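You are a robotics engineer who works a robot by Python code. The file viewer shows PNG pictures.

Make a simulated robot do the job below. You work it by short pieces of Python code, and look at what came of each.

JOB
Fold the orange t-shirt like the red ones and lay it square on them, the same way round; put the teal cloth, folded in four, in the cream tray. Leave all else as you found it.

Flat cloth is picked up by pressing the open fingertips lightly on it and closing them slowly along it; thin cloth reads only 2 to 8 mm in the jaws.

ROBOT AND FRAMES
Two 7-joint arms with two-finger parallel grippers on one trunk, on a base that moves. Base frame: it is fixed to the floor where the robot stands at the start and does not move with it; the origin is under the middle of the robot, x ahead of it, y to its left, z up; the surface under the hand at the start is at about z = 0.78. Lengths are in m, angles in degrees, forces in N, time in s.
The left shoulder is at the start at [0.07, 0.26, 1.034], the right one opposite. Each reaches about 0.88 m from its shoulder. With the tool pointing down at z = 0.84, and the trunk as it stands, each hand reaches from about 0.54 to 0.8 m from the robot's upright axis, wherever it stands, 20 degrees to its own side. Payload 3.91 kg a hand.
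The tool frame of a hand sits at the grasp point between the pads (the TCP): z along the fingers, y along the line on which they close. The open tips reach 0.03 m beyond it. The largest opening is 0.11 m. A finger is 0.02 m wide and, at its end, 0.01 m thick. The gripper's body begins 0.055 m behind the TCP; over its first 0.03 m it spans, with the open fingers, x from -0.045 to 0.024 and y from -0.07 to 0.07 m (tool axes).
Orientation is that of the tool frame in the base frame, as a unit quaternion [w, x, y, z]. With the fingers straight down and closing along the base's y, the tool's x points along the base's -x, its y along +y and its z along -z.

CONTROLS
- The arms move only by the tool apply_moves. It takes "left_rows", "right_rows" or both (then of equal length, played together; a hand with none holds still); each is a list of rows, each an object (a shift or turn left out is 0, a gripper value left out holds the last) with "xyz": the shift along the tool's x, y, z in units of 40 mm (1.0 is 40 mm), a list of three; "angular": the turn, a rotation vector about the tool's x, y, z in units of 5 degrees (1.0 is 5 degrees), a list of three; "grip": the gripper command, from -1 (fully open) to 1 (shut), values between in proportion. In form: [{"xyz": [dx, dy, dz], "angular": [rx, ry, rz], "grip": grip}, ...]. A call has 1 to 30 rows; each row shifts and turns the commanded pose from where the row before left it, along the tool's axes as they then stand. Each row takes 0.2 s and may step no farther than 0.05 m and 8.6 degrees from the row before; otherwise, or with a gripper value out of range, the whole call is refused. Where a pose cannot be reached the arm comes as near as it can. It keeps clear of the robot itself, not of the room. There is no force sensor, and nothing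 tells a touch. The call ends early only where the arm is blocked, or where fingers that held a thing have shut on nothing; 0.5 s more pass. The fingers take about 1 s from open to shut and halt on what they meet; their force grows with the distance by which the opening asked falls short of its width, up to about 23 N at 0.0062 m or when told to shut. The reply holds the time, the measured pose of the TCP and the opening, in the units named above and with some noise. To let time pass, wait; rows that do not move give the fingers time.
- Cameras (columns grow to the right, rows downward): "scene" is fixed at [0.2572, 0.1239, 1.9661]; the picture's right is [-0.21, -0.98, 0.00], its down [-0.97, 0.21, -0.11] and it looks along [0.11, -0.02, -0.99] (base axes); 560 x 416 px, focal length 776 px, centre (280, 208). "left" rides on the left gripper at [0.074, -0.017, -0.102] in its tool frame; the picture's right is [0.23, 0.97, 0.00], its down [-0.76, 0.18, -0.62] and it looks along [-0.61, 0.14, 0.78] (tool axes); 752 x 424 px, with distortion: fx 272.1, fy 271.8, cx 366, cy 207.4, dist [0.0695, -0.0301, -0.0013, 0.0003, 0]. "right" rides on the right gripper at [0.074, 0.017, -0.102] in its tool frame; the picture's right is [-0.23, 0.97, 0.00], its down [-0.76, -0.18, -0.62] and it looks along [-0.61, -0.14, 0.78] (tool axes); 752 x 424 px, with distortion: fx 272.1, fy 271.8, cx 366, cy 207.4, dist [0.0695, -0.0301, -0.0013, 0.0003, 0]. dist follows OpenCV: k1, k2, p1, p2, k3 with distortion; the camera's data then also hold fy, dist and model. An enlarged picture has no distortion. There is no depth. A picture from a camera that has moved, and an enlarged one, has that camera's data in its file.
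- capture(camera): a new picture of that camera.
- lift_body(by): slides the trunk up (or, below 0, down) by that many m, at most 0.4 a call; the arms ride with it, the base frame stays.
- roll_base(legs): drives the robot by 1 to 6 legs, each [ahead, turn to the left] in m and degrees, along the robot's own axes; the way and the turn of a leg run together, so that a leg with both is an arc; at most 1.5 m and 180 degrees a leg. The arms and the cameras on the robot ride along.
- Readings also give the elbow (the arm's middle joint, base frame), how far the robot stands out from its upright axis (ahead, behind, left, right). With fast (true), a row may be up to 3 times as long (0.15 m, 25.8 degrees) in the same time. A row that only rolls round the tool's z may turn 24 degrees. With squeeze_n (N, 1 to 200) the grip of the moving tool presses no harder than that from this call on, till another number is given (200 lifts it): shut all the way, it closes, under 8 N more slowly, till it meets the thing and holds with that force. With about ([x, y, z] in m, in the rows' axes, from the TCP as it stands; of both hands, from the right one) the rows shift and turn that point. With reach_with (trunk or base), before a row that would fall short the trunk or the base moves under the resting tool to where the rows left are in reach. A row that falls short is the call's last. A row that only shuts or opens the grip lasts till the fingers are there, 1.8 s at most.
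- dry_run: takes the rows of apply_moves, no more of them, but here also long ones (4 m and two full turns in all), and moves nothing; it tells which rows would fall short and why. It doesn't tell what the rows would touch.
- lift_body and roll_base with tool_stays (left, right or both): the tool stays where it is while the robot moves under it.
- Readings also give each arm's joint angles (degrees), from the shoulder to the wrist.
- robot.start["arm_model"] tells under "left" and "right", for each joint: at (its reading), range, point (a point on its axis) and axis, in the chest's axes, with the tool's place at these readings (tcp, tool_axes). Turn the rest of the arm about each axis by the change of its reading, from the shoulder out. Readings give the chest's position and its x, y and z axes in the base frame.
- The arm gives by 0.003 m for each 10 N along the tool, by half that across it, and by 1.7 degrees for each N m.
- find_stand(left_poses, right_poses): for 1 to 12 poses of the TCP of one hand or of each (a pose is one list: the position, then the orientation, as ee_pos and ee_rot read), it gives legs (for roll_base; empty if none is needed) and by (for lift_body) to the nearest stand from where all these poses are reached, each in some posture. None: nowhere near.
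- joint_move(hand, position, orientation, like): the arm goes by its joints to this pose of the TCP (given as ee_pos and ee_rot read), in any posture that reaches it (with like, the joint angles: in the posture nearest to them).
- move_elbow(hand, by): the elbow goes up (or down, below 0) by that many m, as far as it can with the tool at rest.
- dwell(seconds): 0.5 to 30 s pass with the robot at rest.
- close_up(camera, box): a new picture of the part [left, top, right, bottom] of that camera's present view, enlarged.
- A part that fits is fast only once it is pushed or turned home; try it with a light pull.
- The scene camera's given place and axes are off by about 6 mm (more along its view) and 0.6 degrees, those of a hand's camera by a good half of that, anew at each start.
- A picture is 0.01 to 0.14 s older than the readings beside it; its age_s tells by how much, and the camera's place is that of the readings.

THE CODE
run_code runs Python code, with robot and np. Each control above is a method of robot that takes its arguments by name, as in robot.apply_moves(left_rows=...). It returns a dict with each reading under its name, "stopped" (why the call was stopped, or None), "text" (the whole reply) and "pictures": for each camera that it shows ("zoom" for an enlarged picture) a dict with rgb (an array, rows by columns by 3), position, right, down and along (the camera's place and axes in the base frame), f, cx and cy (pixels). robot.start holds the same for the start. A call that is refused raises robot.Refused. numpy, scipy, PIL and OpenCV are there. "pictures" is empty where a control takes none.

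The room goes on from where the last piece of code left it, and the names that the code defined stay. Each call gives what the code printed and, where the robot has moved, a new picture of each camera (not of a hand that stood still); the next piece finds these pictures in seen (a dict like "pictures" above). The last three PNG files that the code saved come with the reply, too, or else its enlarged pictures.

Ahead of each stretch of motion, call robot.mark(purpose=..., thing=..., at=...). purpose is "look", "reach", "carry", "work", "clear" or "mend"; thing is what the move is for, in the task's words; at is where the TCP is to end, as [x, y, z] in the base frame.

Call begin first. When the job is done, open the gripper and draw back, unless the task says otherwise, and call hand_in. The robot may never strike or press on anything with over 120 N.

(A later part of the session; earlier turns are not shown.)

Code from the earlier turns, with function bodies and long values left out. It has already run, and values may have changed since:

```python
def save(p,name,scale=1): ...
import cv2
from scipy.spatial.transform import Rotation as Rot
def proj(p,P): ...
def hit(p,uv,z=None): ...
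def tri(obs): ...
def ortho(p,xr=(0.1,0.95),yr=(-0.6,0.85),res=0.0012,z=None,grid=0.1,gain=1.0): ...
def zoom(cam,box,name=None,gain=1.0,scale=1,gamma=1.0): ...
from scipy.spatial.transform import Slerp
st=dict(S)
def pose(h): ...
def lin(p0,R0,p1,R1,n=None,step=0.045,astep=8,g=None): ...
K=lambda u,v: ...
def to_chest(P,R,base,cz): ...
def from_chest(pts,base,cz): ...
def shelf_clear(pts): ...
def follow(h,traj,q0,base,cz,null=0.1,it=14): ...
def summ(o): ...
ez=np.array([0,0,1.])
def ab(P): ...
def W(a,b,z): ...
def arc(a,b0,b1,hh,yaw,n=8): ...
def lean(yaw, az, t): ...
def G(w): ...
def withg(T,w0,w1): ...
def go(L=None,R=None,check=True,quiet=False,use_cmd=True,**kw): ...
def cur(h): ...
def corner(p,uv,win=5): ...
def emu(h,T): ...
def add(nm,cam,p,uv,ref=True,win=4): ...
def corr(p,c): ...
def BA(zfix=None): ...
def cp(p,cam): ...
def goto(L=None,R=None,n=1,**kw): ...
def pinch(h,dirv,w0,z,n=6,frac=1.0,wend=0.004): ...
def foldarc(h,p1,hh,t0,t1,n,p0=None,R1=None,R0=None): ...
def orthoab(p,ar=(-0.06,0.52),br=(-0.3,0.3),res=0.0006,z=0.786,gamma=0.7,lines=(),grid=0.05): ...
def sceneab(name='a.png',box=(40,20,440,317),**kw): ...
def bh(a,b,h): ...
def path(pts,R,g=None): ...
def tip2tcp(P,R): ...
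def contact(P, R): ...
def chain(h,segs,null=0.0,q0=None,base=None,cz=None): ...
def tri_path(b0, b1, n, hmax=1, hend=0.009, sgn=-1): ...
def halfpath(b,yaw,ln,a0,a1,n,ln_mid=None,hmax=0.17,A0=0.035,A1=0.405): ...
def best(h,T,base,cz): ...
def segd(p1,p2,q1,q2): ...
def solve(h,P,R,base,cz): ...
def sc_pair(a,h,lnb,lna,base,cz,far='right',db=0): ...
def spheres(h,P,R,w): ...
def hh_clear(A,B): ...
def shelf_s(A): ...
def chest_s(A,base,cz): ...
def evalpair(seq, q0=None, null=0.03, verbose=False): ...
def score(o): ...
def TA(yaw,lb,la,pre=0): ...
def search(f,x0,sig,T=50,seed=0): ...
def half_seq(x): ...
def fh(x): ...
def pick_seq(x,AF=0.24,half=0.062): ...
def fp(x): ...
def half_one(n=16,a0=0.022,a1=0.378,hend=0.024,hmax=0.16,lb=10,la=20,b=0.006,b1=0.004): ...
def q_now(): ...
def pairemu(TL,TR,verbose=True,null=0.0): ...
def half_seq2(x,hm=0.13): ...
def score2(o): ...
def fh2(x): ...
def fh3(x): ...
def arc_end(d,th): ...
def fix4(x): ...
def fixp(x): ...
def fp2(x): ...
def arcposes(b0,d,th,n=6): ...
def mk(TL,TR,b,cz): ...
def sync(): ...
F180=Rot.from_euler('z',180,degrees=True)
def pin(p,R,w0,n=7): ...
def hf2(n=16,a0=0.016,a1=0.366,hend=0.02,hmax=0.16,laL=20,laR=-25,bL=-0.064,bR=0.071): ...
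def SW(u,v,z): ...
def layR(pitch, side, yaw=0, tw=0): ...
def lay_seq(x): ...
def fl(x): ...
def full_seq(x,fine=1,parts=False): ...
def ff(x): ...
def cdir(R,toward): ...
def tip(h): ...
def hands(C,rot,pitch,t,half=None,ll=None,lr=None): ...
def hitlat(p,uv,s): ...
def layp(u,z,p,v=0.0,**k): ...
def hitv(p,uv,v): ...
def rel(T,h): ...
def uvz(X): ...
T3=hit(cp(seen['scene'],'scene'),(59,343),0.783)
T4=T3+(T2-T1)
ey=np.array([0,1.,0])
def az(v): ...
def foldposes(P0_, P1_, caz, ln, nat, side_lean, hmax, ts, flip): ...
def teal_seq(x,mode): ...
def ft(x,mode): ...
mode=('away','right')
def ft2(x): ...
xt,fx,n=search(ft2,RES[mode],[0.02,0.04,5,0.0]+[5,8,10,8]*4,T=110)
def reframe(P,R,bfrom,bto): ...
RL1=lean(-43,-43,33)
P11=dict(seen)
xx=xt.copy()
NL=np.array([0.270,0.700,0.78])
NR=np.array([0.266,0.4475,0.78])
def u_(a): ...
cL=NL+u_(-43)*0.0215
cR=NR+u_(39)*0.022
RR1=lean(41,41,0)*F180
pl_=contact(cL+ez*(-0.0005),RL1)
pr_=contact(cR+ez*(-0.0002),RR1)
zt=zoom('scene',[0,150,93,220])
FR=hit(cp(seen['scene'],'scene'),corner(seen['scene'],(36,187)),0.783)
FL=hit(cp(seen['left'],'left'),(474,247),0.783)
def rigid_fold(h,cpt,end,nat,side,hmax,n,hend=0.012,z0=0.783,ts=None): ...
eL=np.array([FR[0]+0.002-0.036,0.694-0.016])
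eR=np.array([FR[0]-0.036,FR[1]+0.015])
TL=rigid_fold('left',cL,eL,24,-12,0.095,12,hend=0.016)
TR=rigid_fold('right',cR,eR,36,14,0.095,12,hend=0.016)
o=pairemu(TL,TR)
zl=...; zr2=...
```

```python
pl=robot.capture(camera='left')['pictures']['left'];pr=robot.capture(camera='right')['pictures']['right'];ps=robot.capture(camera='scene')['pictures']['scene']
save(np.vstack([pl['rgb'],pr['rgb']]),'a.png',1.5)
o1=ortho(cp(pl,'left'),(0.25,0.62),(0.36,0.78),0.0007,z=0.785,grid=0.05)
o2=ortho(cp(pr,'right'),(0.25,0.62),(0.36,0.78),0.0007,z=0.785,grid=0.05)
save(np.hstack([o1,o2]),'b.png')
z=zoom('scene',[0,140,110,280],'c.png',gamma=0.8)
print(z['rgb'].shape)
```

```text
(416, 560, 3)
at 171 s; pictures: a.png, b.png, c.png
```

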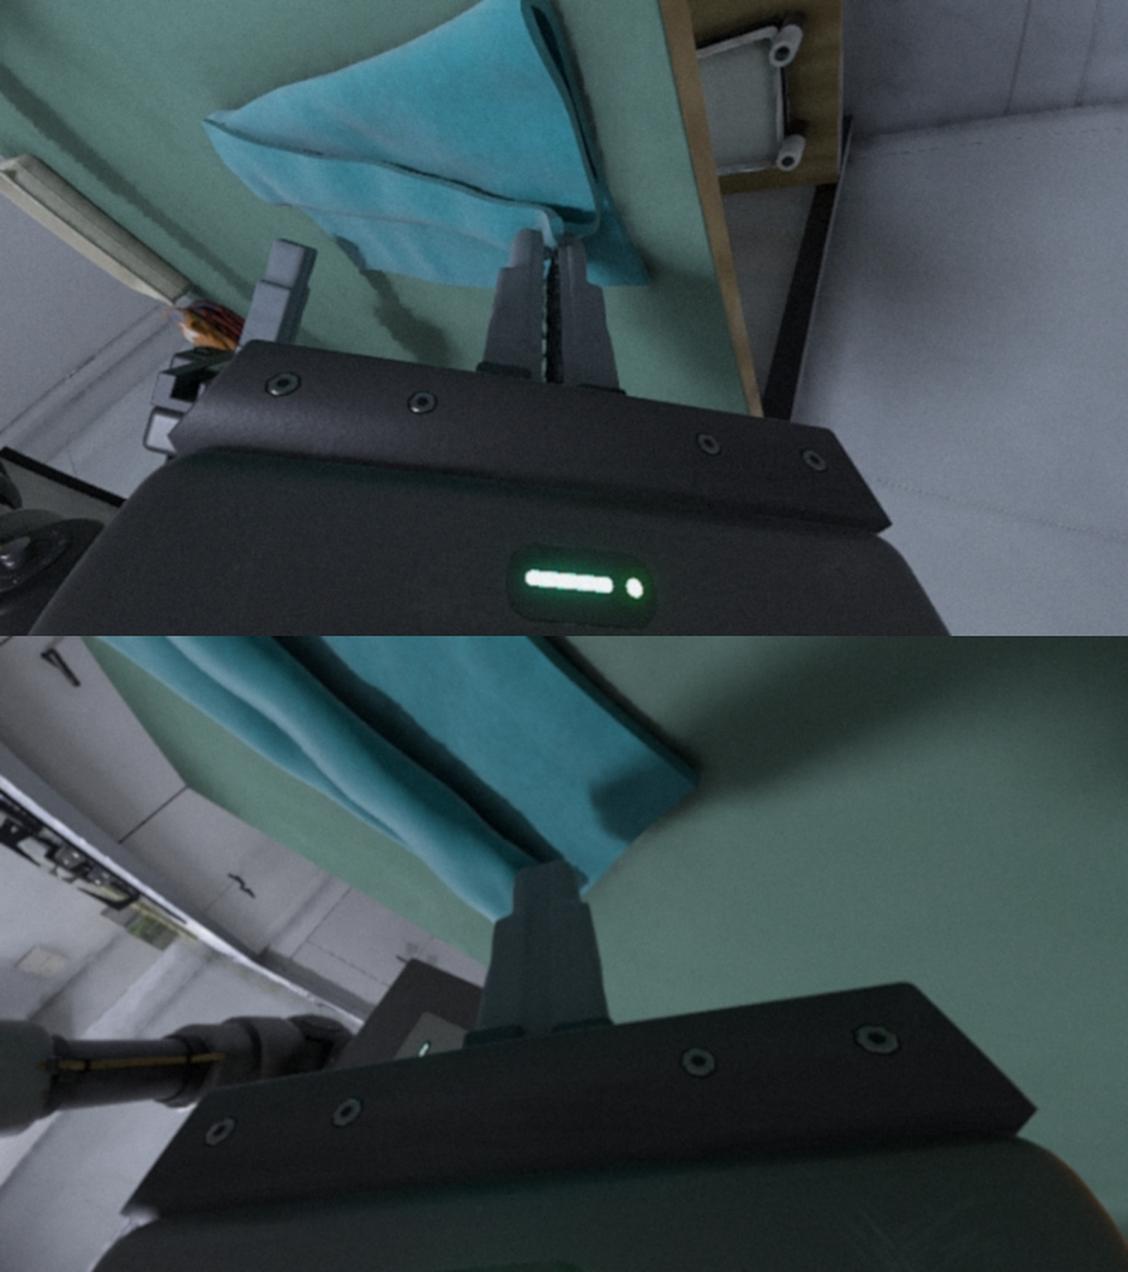

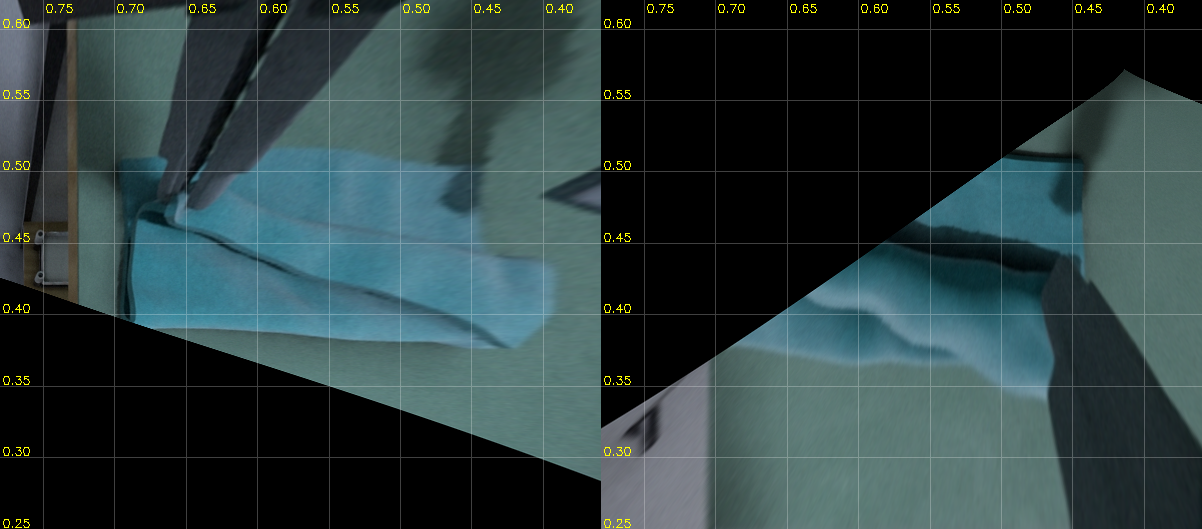

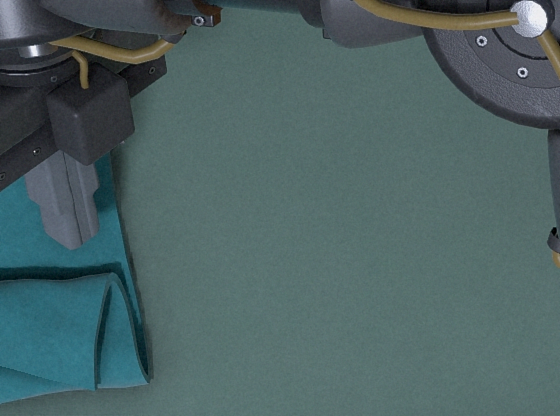

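```python
zs=zoom('scene',[0,195,80,255],'a.png',gamma=0.7,scale=2)
zl=zoom('left',[115,45,275,165],'b.png',gamma=0.8,scale=1.5)
zl2=zoom('left',[290,90,450,210],'c.png',gamma=0.8,scale=1.5)
print(zl['rgb'].shape)
print(tip('left'),tip('right'))
for h in('left','right'):print(pose(h)[1].as_matrix().round(2))
```

```text
(421, 752, 3)
[0.46522255 0.674534   0.81392844] [0.45573336 0.46182341 0.81057572]
[[-0.8   0.6   0.05]
 [ 0.49  0.69 -0.53]
 [-0.36 -0.39 -0.85]]
[[ 0.67  0.5  -0.55]
 [ 0.69 -0.7   0.21]
 [-0.28 -0.52 -0.81]]
at 171 s; pictures: a.png, b.png, c.png
```

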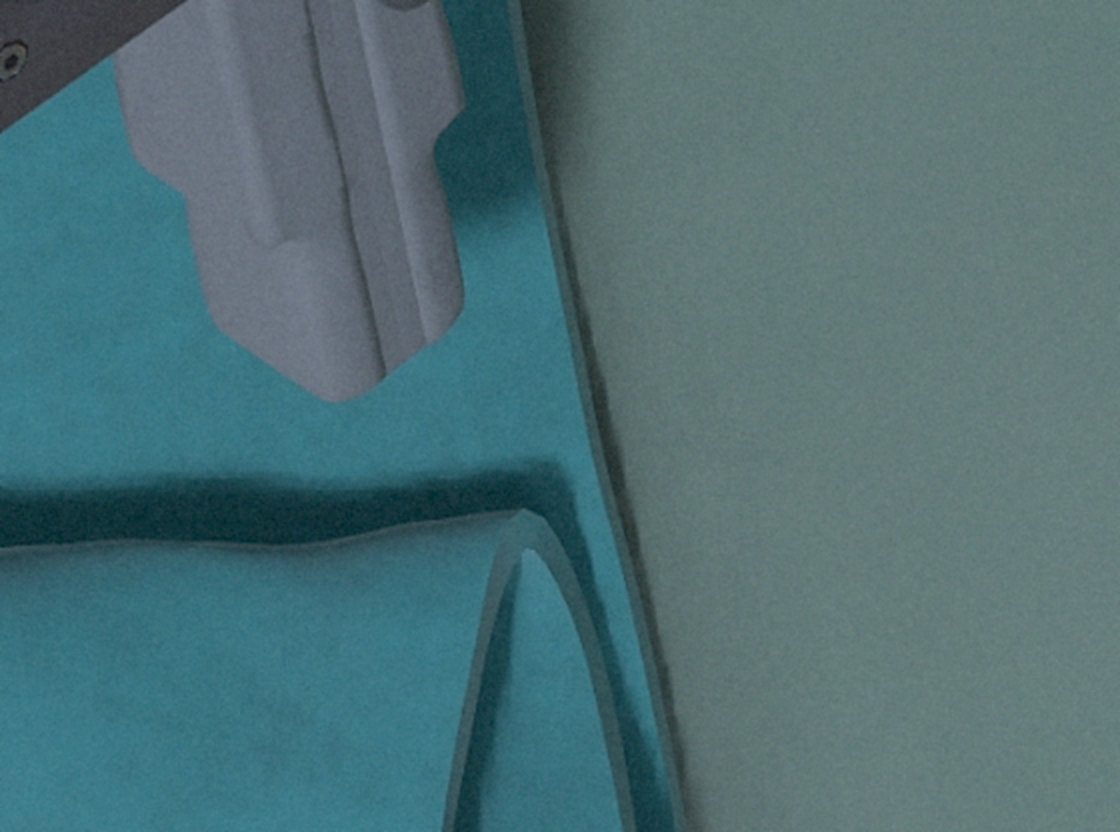

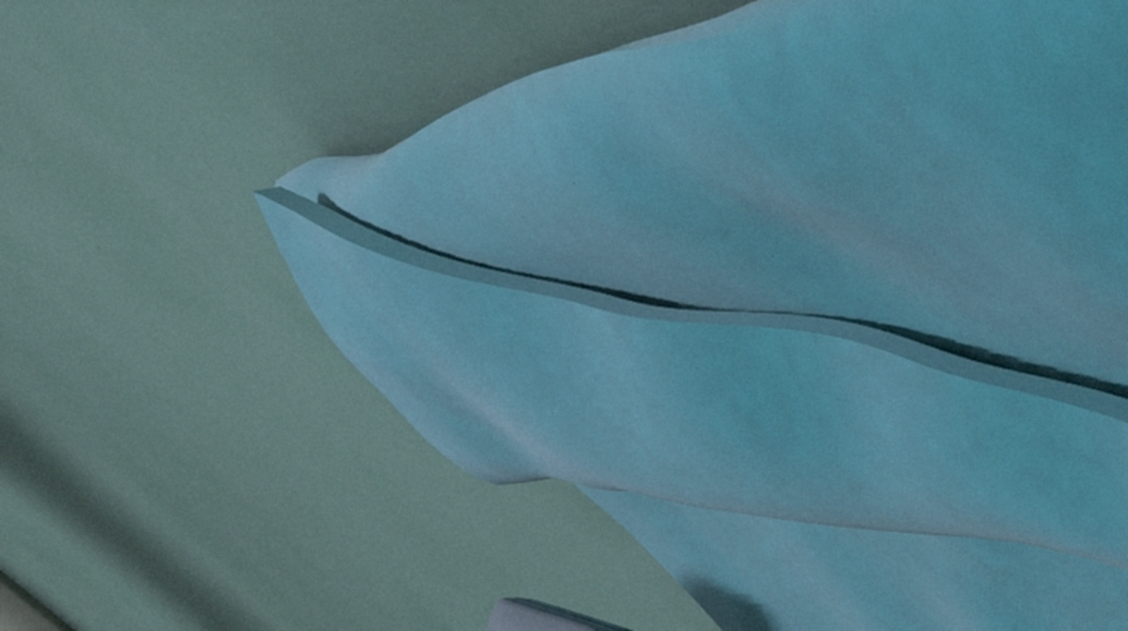

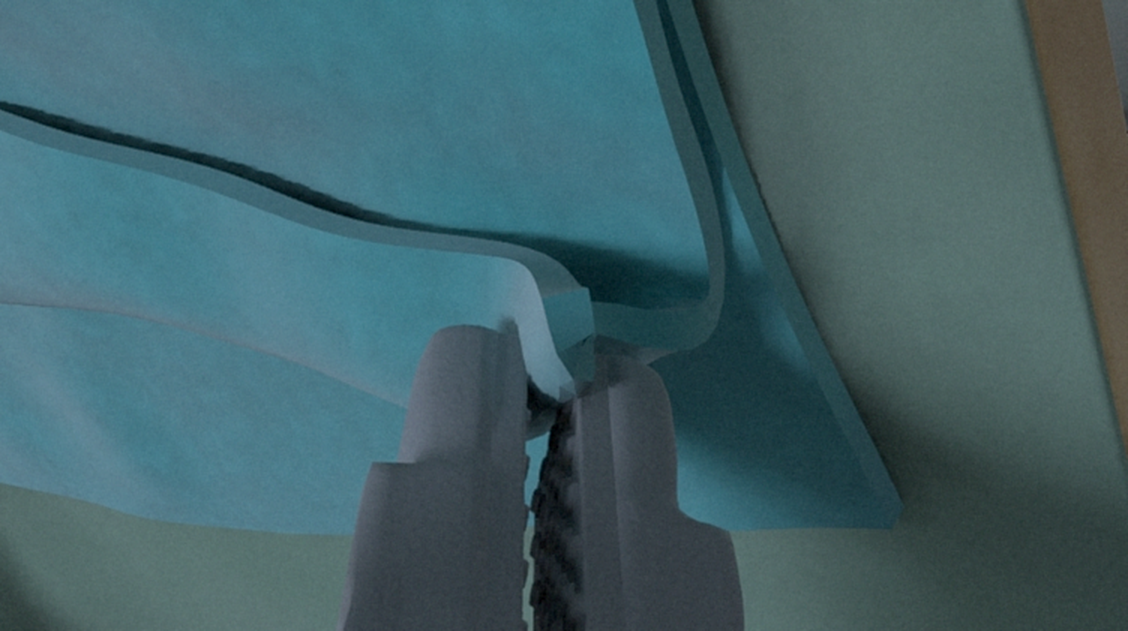

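```python
zs=zoom('scene',[0,205,70,257],'a.png',gamma=0.7,scale=2)
print({k:v for k,v in zs.items() if k!='rgb'})
```

```text
{'position': array([0.2572, 0.1239, 1.9661]), 'right': array([-0.2084, -0.978 ,  0.    ]), 'down': array([-0.9717,  0.2071, -0.1139]), 'along': array([ 0.1114, -0.0237, -0.9935]), 'f': 6210.1, 'cx': 2240.0, 'cy': 24.0, 'age_s': 0.041}
at 171 s; pictures: a.png
```

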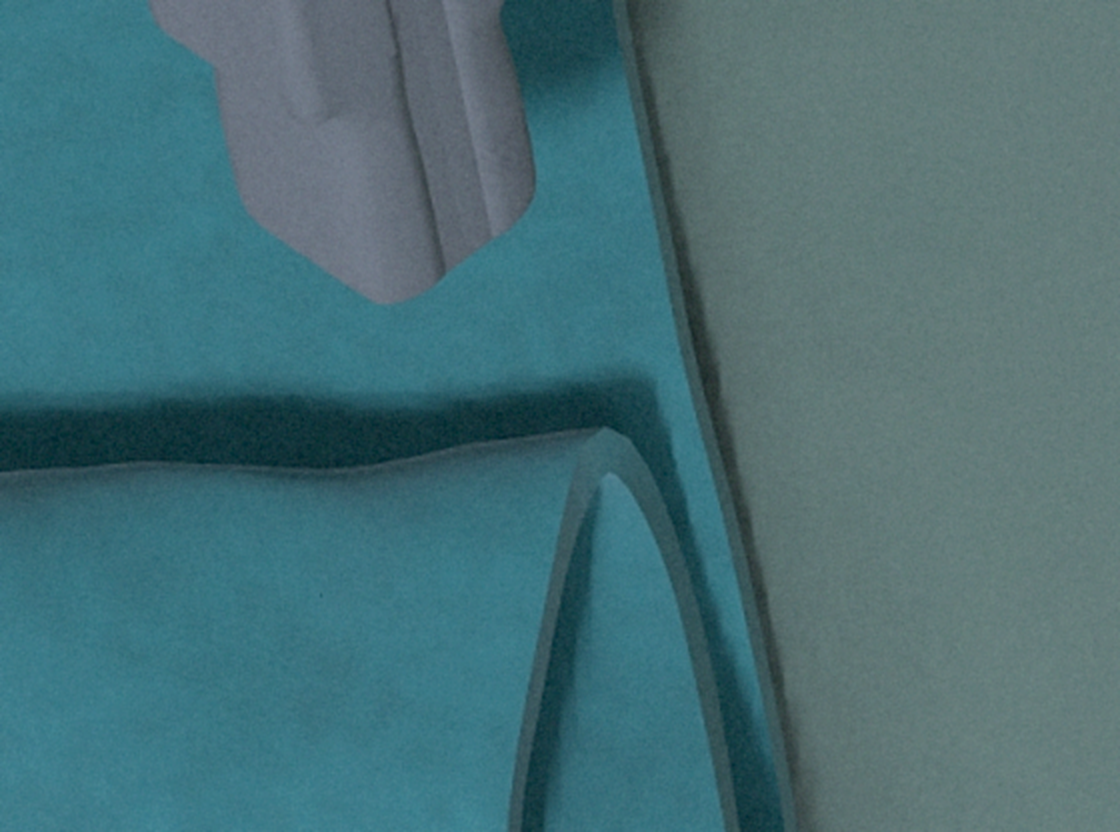

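```python
zs=zoom('scene',[0,226,70,278],'a.png',gamma=0.7,scale=2)
```

```text
at 171 s; pictures: a.png
```

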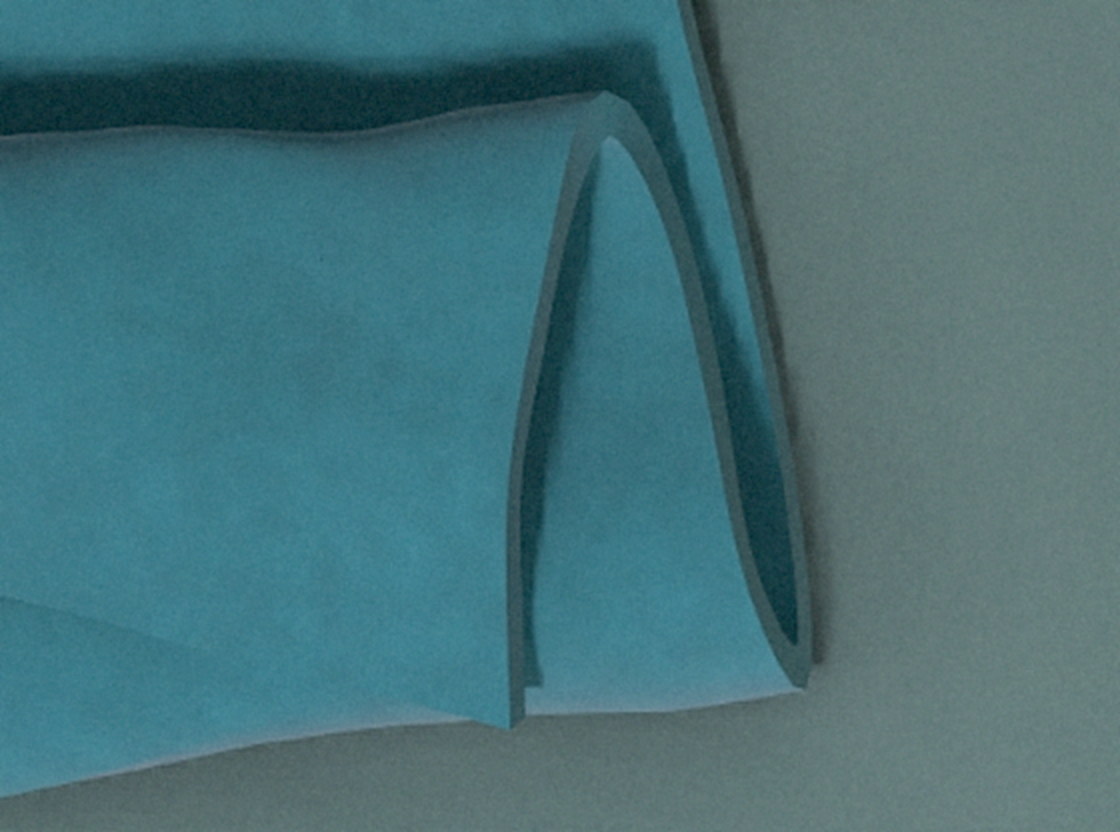

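```python
S=cp(zs,'scene');Lc=cp(zl,'left')
print('corner',tri([(S,(510/2,727/2)),(Lc,(255/1.5,192/1.5))]))
print('crest',tri([(S,(605/2,93/2)),(Lc,(495/1.5,484/1.5))]))
print('fold',tri([(S,(805/2,685/2)),(Lc,(325/1.5,157/1.5))]))
for nm,uv in(('corner',(510,727)),('crest',(605,93)),('fold',(805,685)),('edge',(0,597)),('foldmid',(0,795))):
    print(nm,[hit(S,np.array(uv)/2,z).round(4) for z in(0.785,0.795,0.805)])
print(FR,FL)
```

```text
corner (array([0.37686343, 0.46772054, 0.80100018]), [0.0007075772874450709, 0.0007075772874450239])
crest (array([0.43354511, 0.44923676, 0.80007451]), [0.0003279891094861339, 0.00032798910948599107])
fold (array([0.3770968 , 0.44588709, 0.77968989]), [0.0006253149533623815, 0.0006253149533625276])
corner [array([0.3778, 0.4725, 0.785 ]), array([0.3768, 0.4695, 0.795 ]), array([0.3757, 0.4666, 0.805 ])]
crest [array([0.4355, 0.4534, 0.785 ]), array([0.434 , 0.4506, 0.795 ]), array([0.4325, 0.4478, 0.805 ])]
fold [array([0.3759, 0.4445, 0.785 ]), array([0.3749, 0.4417, 0.795 ]), array([0.3739, 0.439 , 0.805 ])]
edge [array([0.3999, 0.5177, 0.785 ]), array([0.3987, 0.5144, 0.795 ]), array([0.3975, 0.511 , 0.805 ])]
foldmid [array([0.3814, 0.5208, 0.785 ]), array([0.3803, 0.5174, 0.795 ]), array([0.3793, 0.514 , 0.805 ])]
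[0.50446163 0.44700415 0.783     ] [0.51457552 0.69397836 0.783     ]
at 171 s; pictures: none, as the robot has not moved
```

```python
sync()
C=np.array([0.3769,0.4677,0]);d=u_(31)
P=C+0.026*d;P[2]=0.790
Rr=lean(31,31,3)*F180
print(Rr.as_matrix().round(2))
p0,R0=cur('right')
sl=Slerp([0,1],Rot.concatenate([R0,Rr]));print(np.degrees((R0.inv()*Rr).magnitude()))
t0=tip('right');t1=P+ez*0.026
TR=[]
for i,s in enumerate(np.linspace(0,1,7)[1:]):
    tp=t0+(t1-t0)*s+ez*0.022*np.sin(np.pi*s)
    TR.append((tip2tcp(tp,sl(s)),sl(s),G(0.052*min(1,s*1.3))))
pL,RL=cur('left')
TL=lin(pL,RL,pL+np.array([0,-0.007,0]),RL,n=6)
TR2=[(tip2tcp(P,Rr),Rr,None)]
end=np.array([0.478,0.472,0.803])
for s in(0.25,0.5,0.75,1):
    R_=Rot.from_rotvec(ey*np.radians(40*s))*Rr
    TR2.append((tip2tcp(P+(end-P)*s+ez*0.045*np.sin(np.pi*s),R_),R_,None))
print(TR2[-1][1].as_matrix().round(2))
o=pairemu(TL,TR+TR2)
```

```text
[[ 0.86  0.52  0.04]
 [ 0.51 -0.86  0.03]
 [ 0.05  0.   -1.  ]]
39.13520494750576
[[ 0.69  0.39 -0.61]
 [ 0.51 -0.86  0.03]
 [-0.51 -0.33 -0.79]]
L e0.000 m 17 sh0.160 ch0.231 | R e0.000 m 24 sh0.070 ch0.248 | hh 0.154 [ 112    7 -117   50  -67   61   80] [ 121   22 -116   87  -60   55  -27]
L e0.000 m 17 sh0.160 ch0.231 | R e0.000 m 22 sh0.070 ch0.240 | hh 0.144 [ 112    7 -117   50  -67   61   80] [ 123   21 -114   91  -62   50  -21]
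L e0.000 m 17 sh0.160 ch0.231 | R e0.000 m 21 sh0.073 ch0.231 | hh 0.135 [ 112    7 -116   51  -67   61   80] [ 125   20 -112   95  -63   45  -16]
L e0.000 m 17 sh0.160 ch0.231 | R e0.000 m 20 sh0.079 ch0.222 | hh 0.126 [ 112    7 -116   51  -67   61   80] [ 127   17 -111   99  -64   40  -10]
L e0.000 m 17 sh0.160 ch0.231 | R e0.000 m 18 sh0.087 ch0.212 | hh 0.120 [ 112    7 -116   51  -67   60   80] [ 128   14 -110  103  -66   35   -4]
L e0.000 m 17 sh0.160 ch0.231 | R e0.000 m 17 sh0.097 ch0.202 | hh 0.116 [ 112    7 -115   51  -67   60   80] [ 129   11 -110  106  -67   30    2]
L e0.000 m 17 sh0.160 ch0.231 | R e0.000 m 18 sh0.091 ch0.207 | hh 0.117 [ 112    7 -115   51  -67   60   80] [ 126   11 -111  108  -66   27    4]
L e0.000 m 17 sh0.160 ch0.231 | R e0.000 m 17 sh0.087 ch0.211 | hh 0.109 [ 112    7 -115   51  -67   60   80] [ 127   13 -113   96  -67   41   -8]
L e0.000 m 17 sh0.160 ch0.231 | R e0.000 m 15 sh0.086 ch0.211 | hh 0.112 [ 112    7 -115   51  -67   60   80] [ 126   12 -118   84  -69   54  -20]
L e0.000 m 17 sh0.160 ch0.231 | R e0.000 m 14 sh0.082 ch0.211 | hh 0.121 [ 112    7 -115   51  -67   60   80] [ 123    8 -127   72  -70   68  -32]
L e0.000 m 17 sh0.160 ch0.231 | R e0.000 m  4 sh0.105 ch0.215 | hh 0.138 [ 112    7 -115   51  -67   60   80] [ 118    2 -143   60  -65   86  -42]
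min: err 0.000 margin 4 shelf 0.070 chest 0.202 hh 0.109
at 171 s; pictures: none, as the robot has not moved
```

```python
robot.mark(purpose='mend',thing='teal cloth',at=[float(v) for v in tip2tcp(P,Rr)])
r=go(TL,TR)
pr=robot.capture(camera='right')['pictures']['right']
Pr=cp(pr,'right');im=pr['rgb'].copy()
def drawtips(im,Pc,p,R,w,col=(255,255,0)):
    for s in(-1,1):
        q=np.array([p+R.apply([a,s*(w/2+b),0.03]) for a,b in((-0.01,0),(0.01,0),(0.01,0.01),(-0.01,0.01))])
        cv2.polylines(im,[np.round(proj(Pc,q)*8).astype(np.int32)],True,col,1,cv2.LINE_AA,3)
    return im
zr=zoom('right',[250,60,490,260]);im=np.clip(255*(zr['rgb']/255.)**0.7,0,255).astype(np.uint8)
drawtips(im,cp(zr,'right'),tip2tcp(P+ez*0.006,Rr),Rr,0.052);save(im,'a.png',1.5)
zs=zoom('scene',[0,210,100,285],'b.png',gamma=0.7,scale=1.5)
zl=zoom('left',[100,30,300,180]);im=np.clip(255*(zl['rgb']/255.)**0.7,0,255).astype(np.uint8)
drawtips(im,cp(zl,'left'),tip2tcp(P+ez*0.006,Rr),Rr,0.052);save(im,'c.png',1.5)
```

```text
left pos [0.4646 0.6828 0.8386] err mm [ 1.  -0.5 -0.8] deg 0.2 w 0.0036
right pos [0.399  0.48   0.8457] err mm [ 1.2 -0.3 -0.3] deg 0.2 w 0.0517
   left q [111.8, 6.7, -115.4, 51.2, -67.5, 59.9, 80.3] elb [0.188, 0.769, 1.058]
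   right q [128.7, 10.8, -109.8, 106.3, -67.6, 30.0, 2.5] elb [0.41, 0.232, 1.158]
   base [-0.0606, 0.3237, 28.1] chest [-0.0586, 0.3238, 0.9299] t 172.5
at 172 s; pictures: scene, right, left, a.png, b.png, c.png
```

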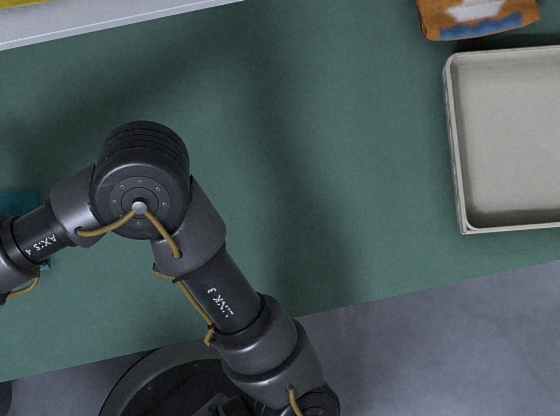

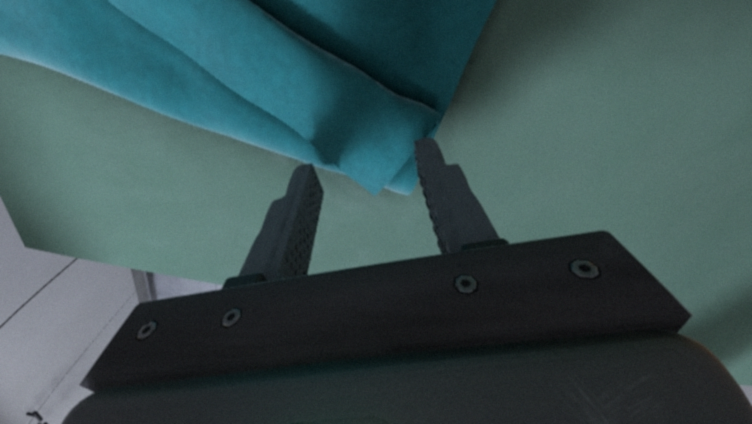

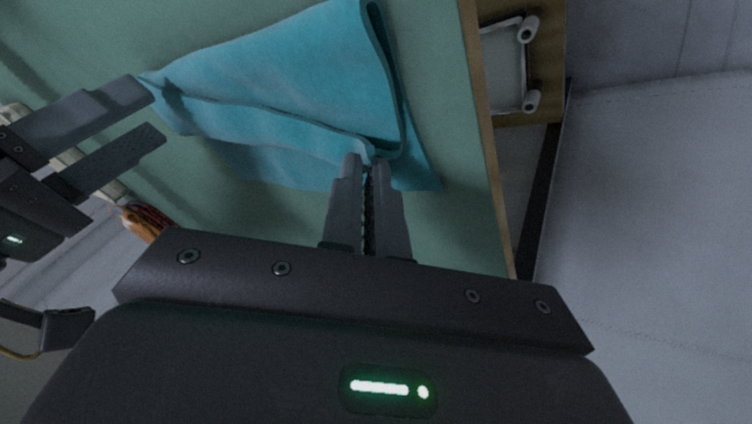

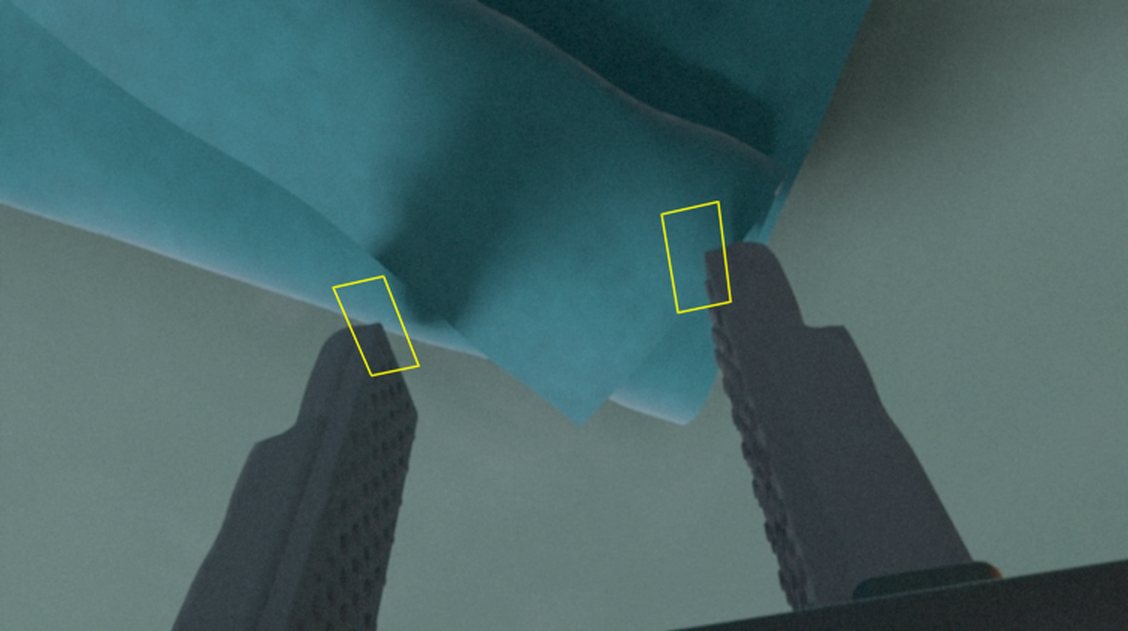

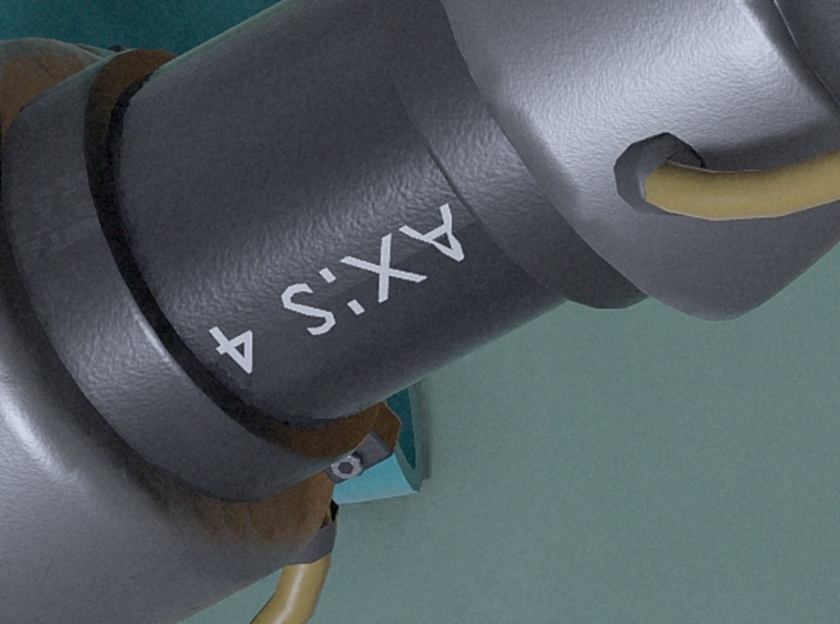

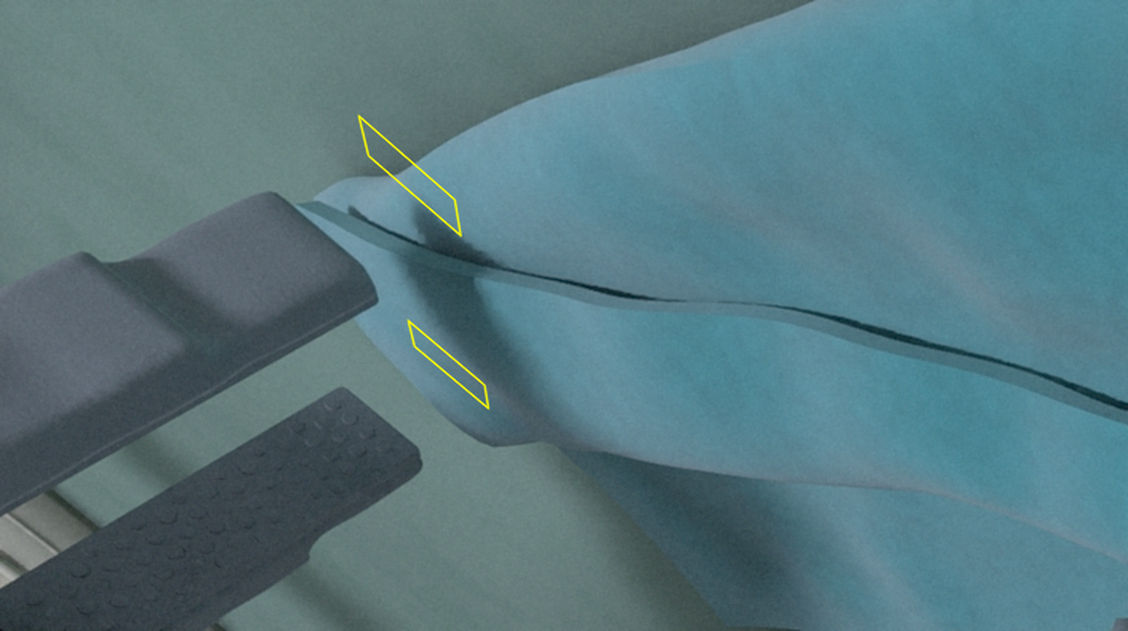

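```python
Rr=lean(27,27,3)*F180
P=C+0.0225*u_(25);P[2]=0.792
p=tip2tcp(P,Rr)
robot.mark(purpose='mend',thing='teal cloth',at=[float(v) for v in p])
T=[(p+ez*0.010,Rr,G(0.056)),(p+ez*0.001,Rr,G(0.056)),(p,Rr,G(0.056))]+[(p,Rr,G(0.056*(1-i/8))) for i in range(1,9)]+[(p,Rr,1.0)]
r=go(None,T)
zr=zoom('right',[250,60,490,260],'a.png',gamma=0.7,scale=1.5)
zl=zoom('left',[100,30,300,180],'b.png',gamma=0.7,scale=1.5)
```

```text
right pos [0.3966 0.4767 0.8219] err mm [ 0.7  0.2 -0.1] deg 0.1 w 0.0061
   left q [111.8, 6.7, -115.4, 51.2, -67.5, 59.9, 80.3] elb [0.188, 0.769, 1.058]
   right q [126.0, 11.1, -109.7, 108.5, -67.4, 26.5, 8.3] elb [0.42, 0.235, 1.143]
   base [-0.0606, 0.3237, 28.1] chest [-0.0589, 0.3242, 0.9299] t 182.4
at 182 s; pictures: scene, right, a.png, b.png
```

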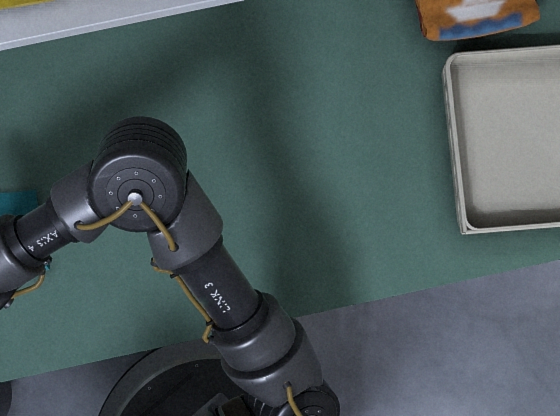

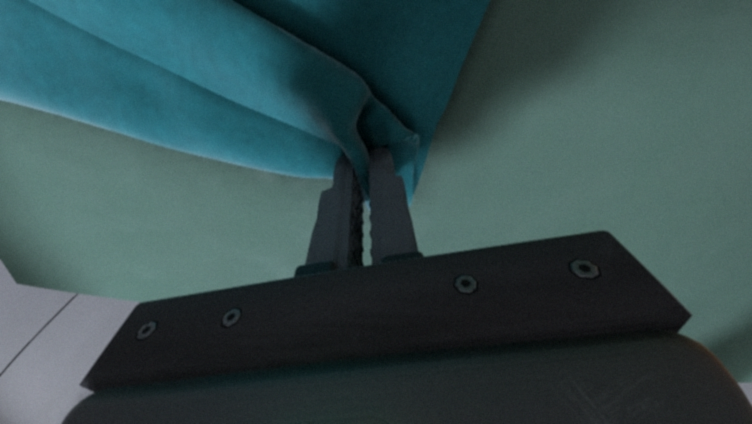

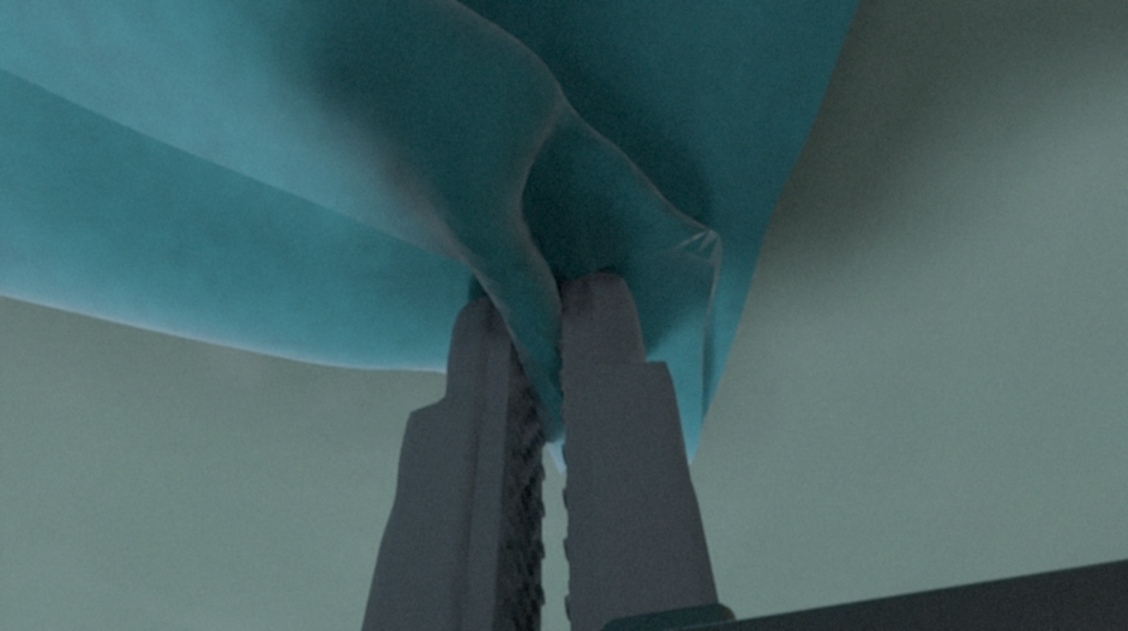

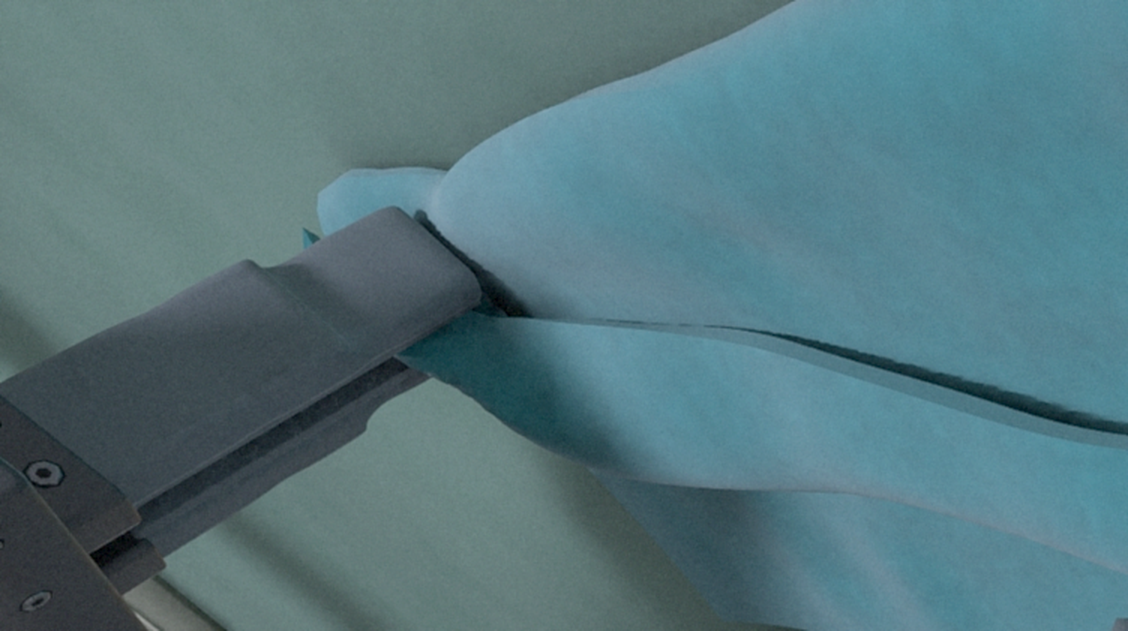

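```python
print(st['t'],st['left_gripper_width'],st['right_gripper_width'],tip('left'),tip('right'))
def Rt(a): return Rot.from_rotvec(ey*np.radians(a))*Rr
way=[((0.400,0.478,0.806),3),((0.407,0.479,0.820),7),((0.418,0.479,0.831),12),((0.431,0.478,0.837),17),((0.444,0.477,0.836),22)]
TR=[(tip2tcp(np.array(p),Rt(a)),Rt(a),None) for p,a in way]
pL,RL=cur('left')
TL=lin(pL,RL,pL+np.array([0.0,0.0,0.012]),RL,n=5)
sync();o=pairemu(TL,TR,verbose=False)
robot.mark(purpose='work',thing='teal cloth',at=[float(v) for v in TR[-1][0]])
r=go(TL,TR)
zs=zoom('scene',[0,180,130,280],'a.png',gamma=0.7,scale=1.5)
```

```text
182.4 0.0036 0.0061 [0.46522255 0.667534   0.81392844] [0.39729193 0.47720891 0.792     ]
min: err 0.000 margin 14 shelf 0.085 chest 0.209 hh 0.106
left pos [0.465  0.6835 0.8511] err mm [ 1.4  0.2 -0.3] deg 0.2 w 0.0036
right pos [0.4544 0.475  0.8628] err mm [ 0.5 -1.3 -1.5] deg 0.3 w 0.0061
   left q [113.1, 5.8, -116.9, 49.9, -67.8, 62.3, 79.9] elb [0.188, 0.763, 1.066]
   right q [125.3, 11.7, -119.0, 82.1, -69.3, 55.9, -18.2] elb [0.427, 0.232, 1.135]
   base [-0.0606, 0.3237, 28.1] chest [-0.0588, 0.3242, 0.9301] t 184.7
at 185 s; pictures: scene, right, left, a.png
```

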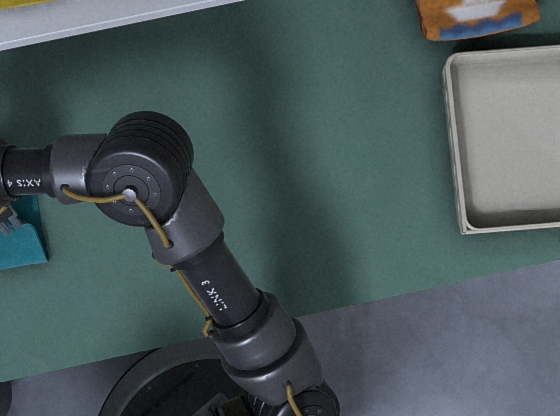

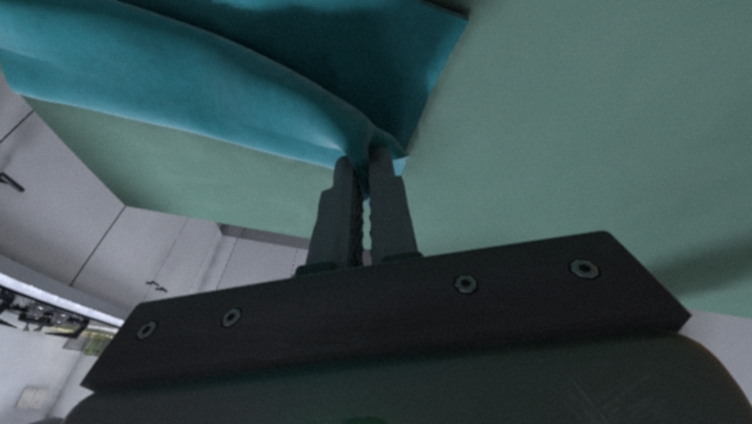

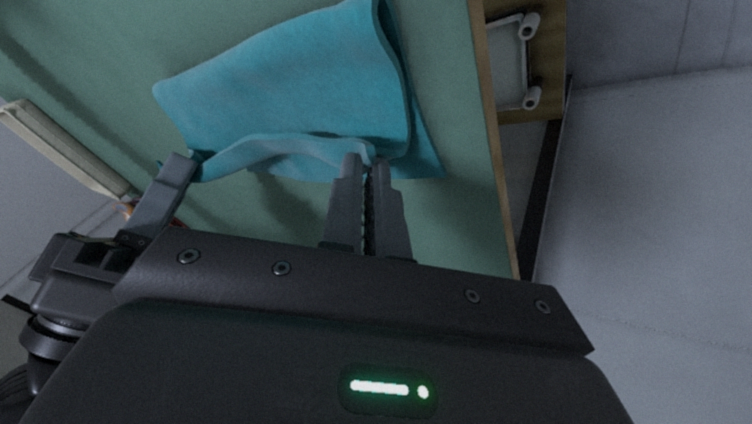

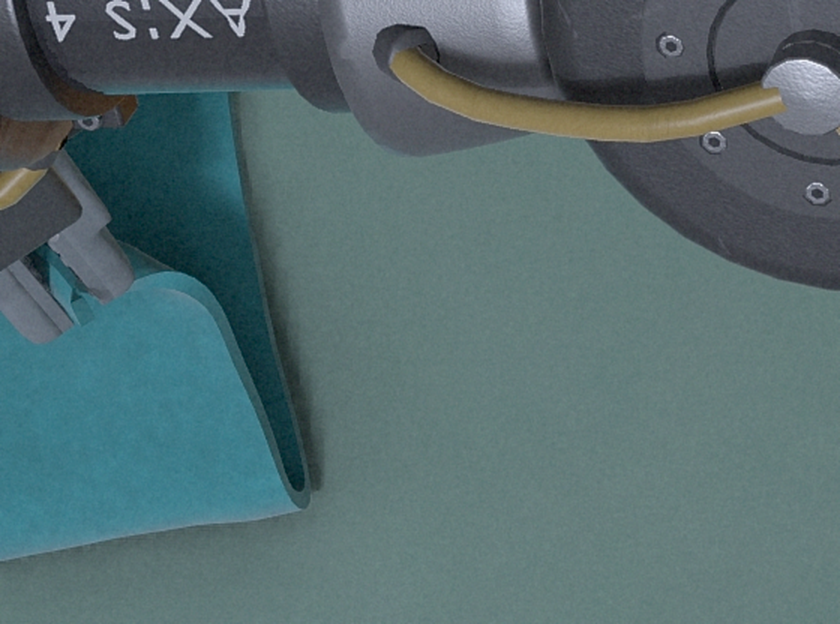

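```python
way=[((0.456,0.476,0.832),26),((0.466,0.475,0.825),30),((0.473,0.474,0.817),33),((0.477,0.473,0.809),35)]
TR=[(tip2tcp(np.array(p),Rt(a)),Rt(a),None) for p,a in way]
pL,RL=cur('left')
RLt=lambda a:Rot.from_rotvec(ey*np.radians(a))*RL
wl=[((0.474,0.668,0.824),2),((0.482,0.6685,0.820),4),((0.488,0.669,0.814),6),((0.492,0.6695,0.808),8)]
TL=[(tip2tcp(np.array(p),RLt(a)),RLt(a),None) for p,a in wl]
sync();o=pairemu(TL,TR,verbose=True)
if o[:,[0,4]].max()<0.002 and o[:,[2,6]].min()>0.03:
    robot.mark(purpose='work',thing='teal cloth',at=[float(v) for v in TR[-1][0]])
    r=go(TL,TR)
    zs=zoom('scene',[0,180,130,280],'a.png',gamma=0.7,scale=1.5)
    pl=robot.capture(camera='left')['pictures']['left'];pr=robot.capture(camera='right')['pictures']['right']
    o1=ortho(cp(pl,'left'),(0.32,0.58),(0.38,0.76),0.0006,z=0.785,grid=0.05,gain=1.3)
    o2=ortho(cp(pr,'right'),(0.32,0.58),(0.38,0.76),0.0006,z=0.785,grid=0.05,gain=1.3)
    save(np.hstack([o1,o2]),'b.png')
```

```text
L e0.000 m 18 sh0.143 ch0.220 | R e0.000 m 14 sh0.081 ch0.211 | hh 0.112 [ 113    1 -125   43  -66   71   79] [ 124   10 -124   76  -70   62  -24]
L e0.000 m 13 sh0.140 ch0.216 | R e0.000 m 15 sh0.084 ch0.211 | hh 0.115 [ 112   -3 -134   37  -61   80   81] [ 123    8 -129   70  -69   69  -29]
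L e0.000 m  6 sh0.141 ch0.217 | R e0.000 m 14 sh0.089 ch0.211 | hh 0.117 [ 111   -6 -141   33  -55   87   86] [ 121    6 -133   66  -68   74  -33]
L e0.000 m  1 sh0.143 ch0.219 | R e0.000 m 11 sh0.096 ch0.213 | hh 0.118 [ 109   -8 -146   28  -49   92   91] [ 120    5 -136   64  -67   78  -34]
min: err 0.000 margin 1 shelf 0.081 chest 0.211 hh 0.112
left pos [0.4951 0.685  0.8331] err mm [ 1.2 -0.3 -0.3] deg 0.2 w 0.0036
right pos [0.4932 0.4711 0.8339] err mm [ 0.2 -1.2 -0.4] deg 0.3 w 0.0061
   left q [108.8, -8.0, -145.8, 28.6, -47.4, 91.6, 91.9] elb [0.231, 0.695, 1.026]
   right q [120.2, 5.6, -135.6, 65.0, -66.5, 76.7, -33.5] elb [0.431, 0.273, 1.102]
   base [-0.0607, 0.3237, 28.1] chest [-0.0593, 0.3242, 0.9301] t 186.0
at 186 s; pictures: scene, right, left, a.png, b.png
```

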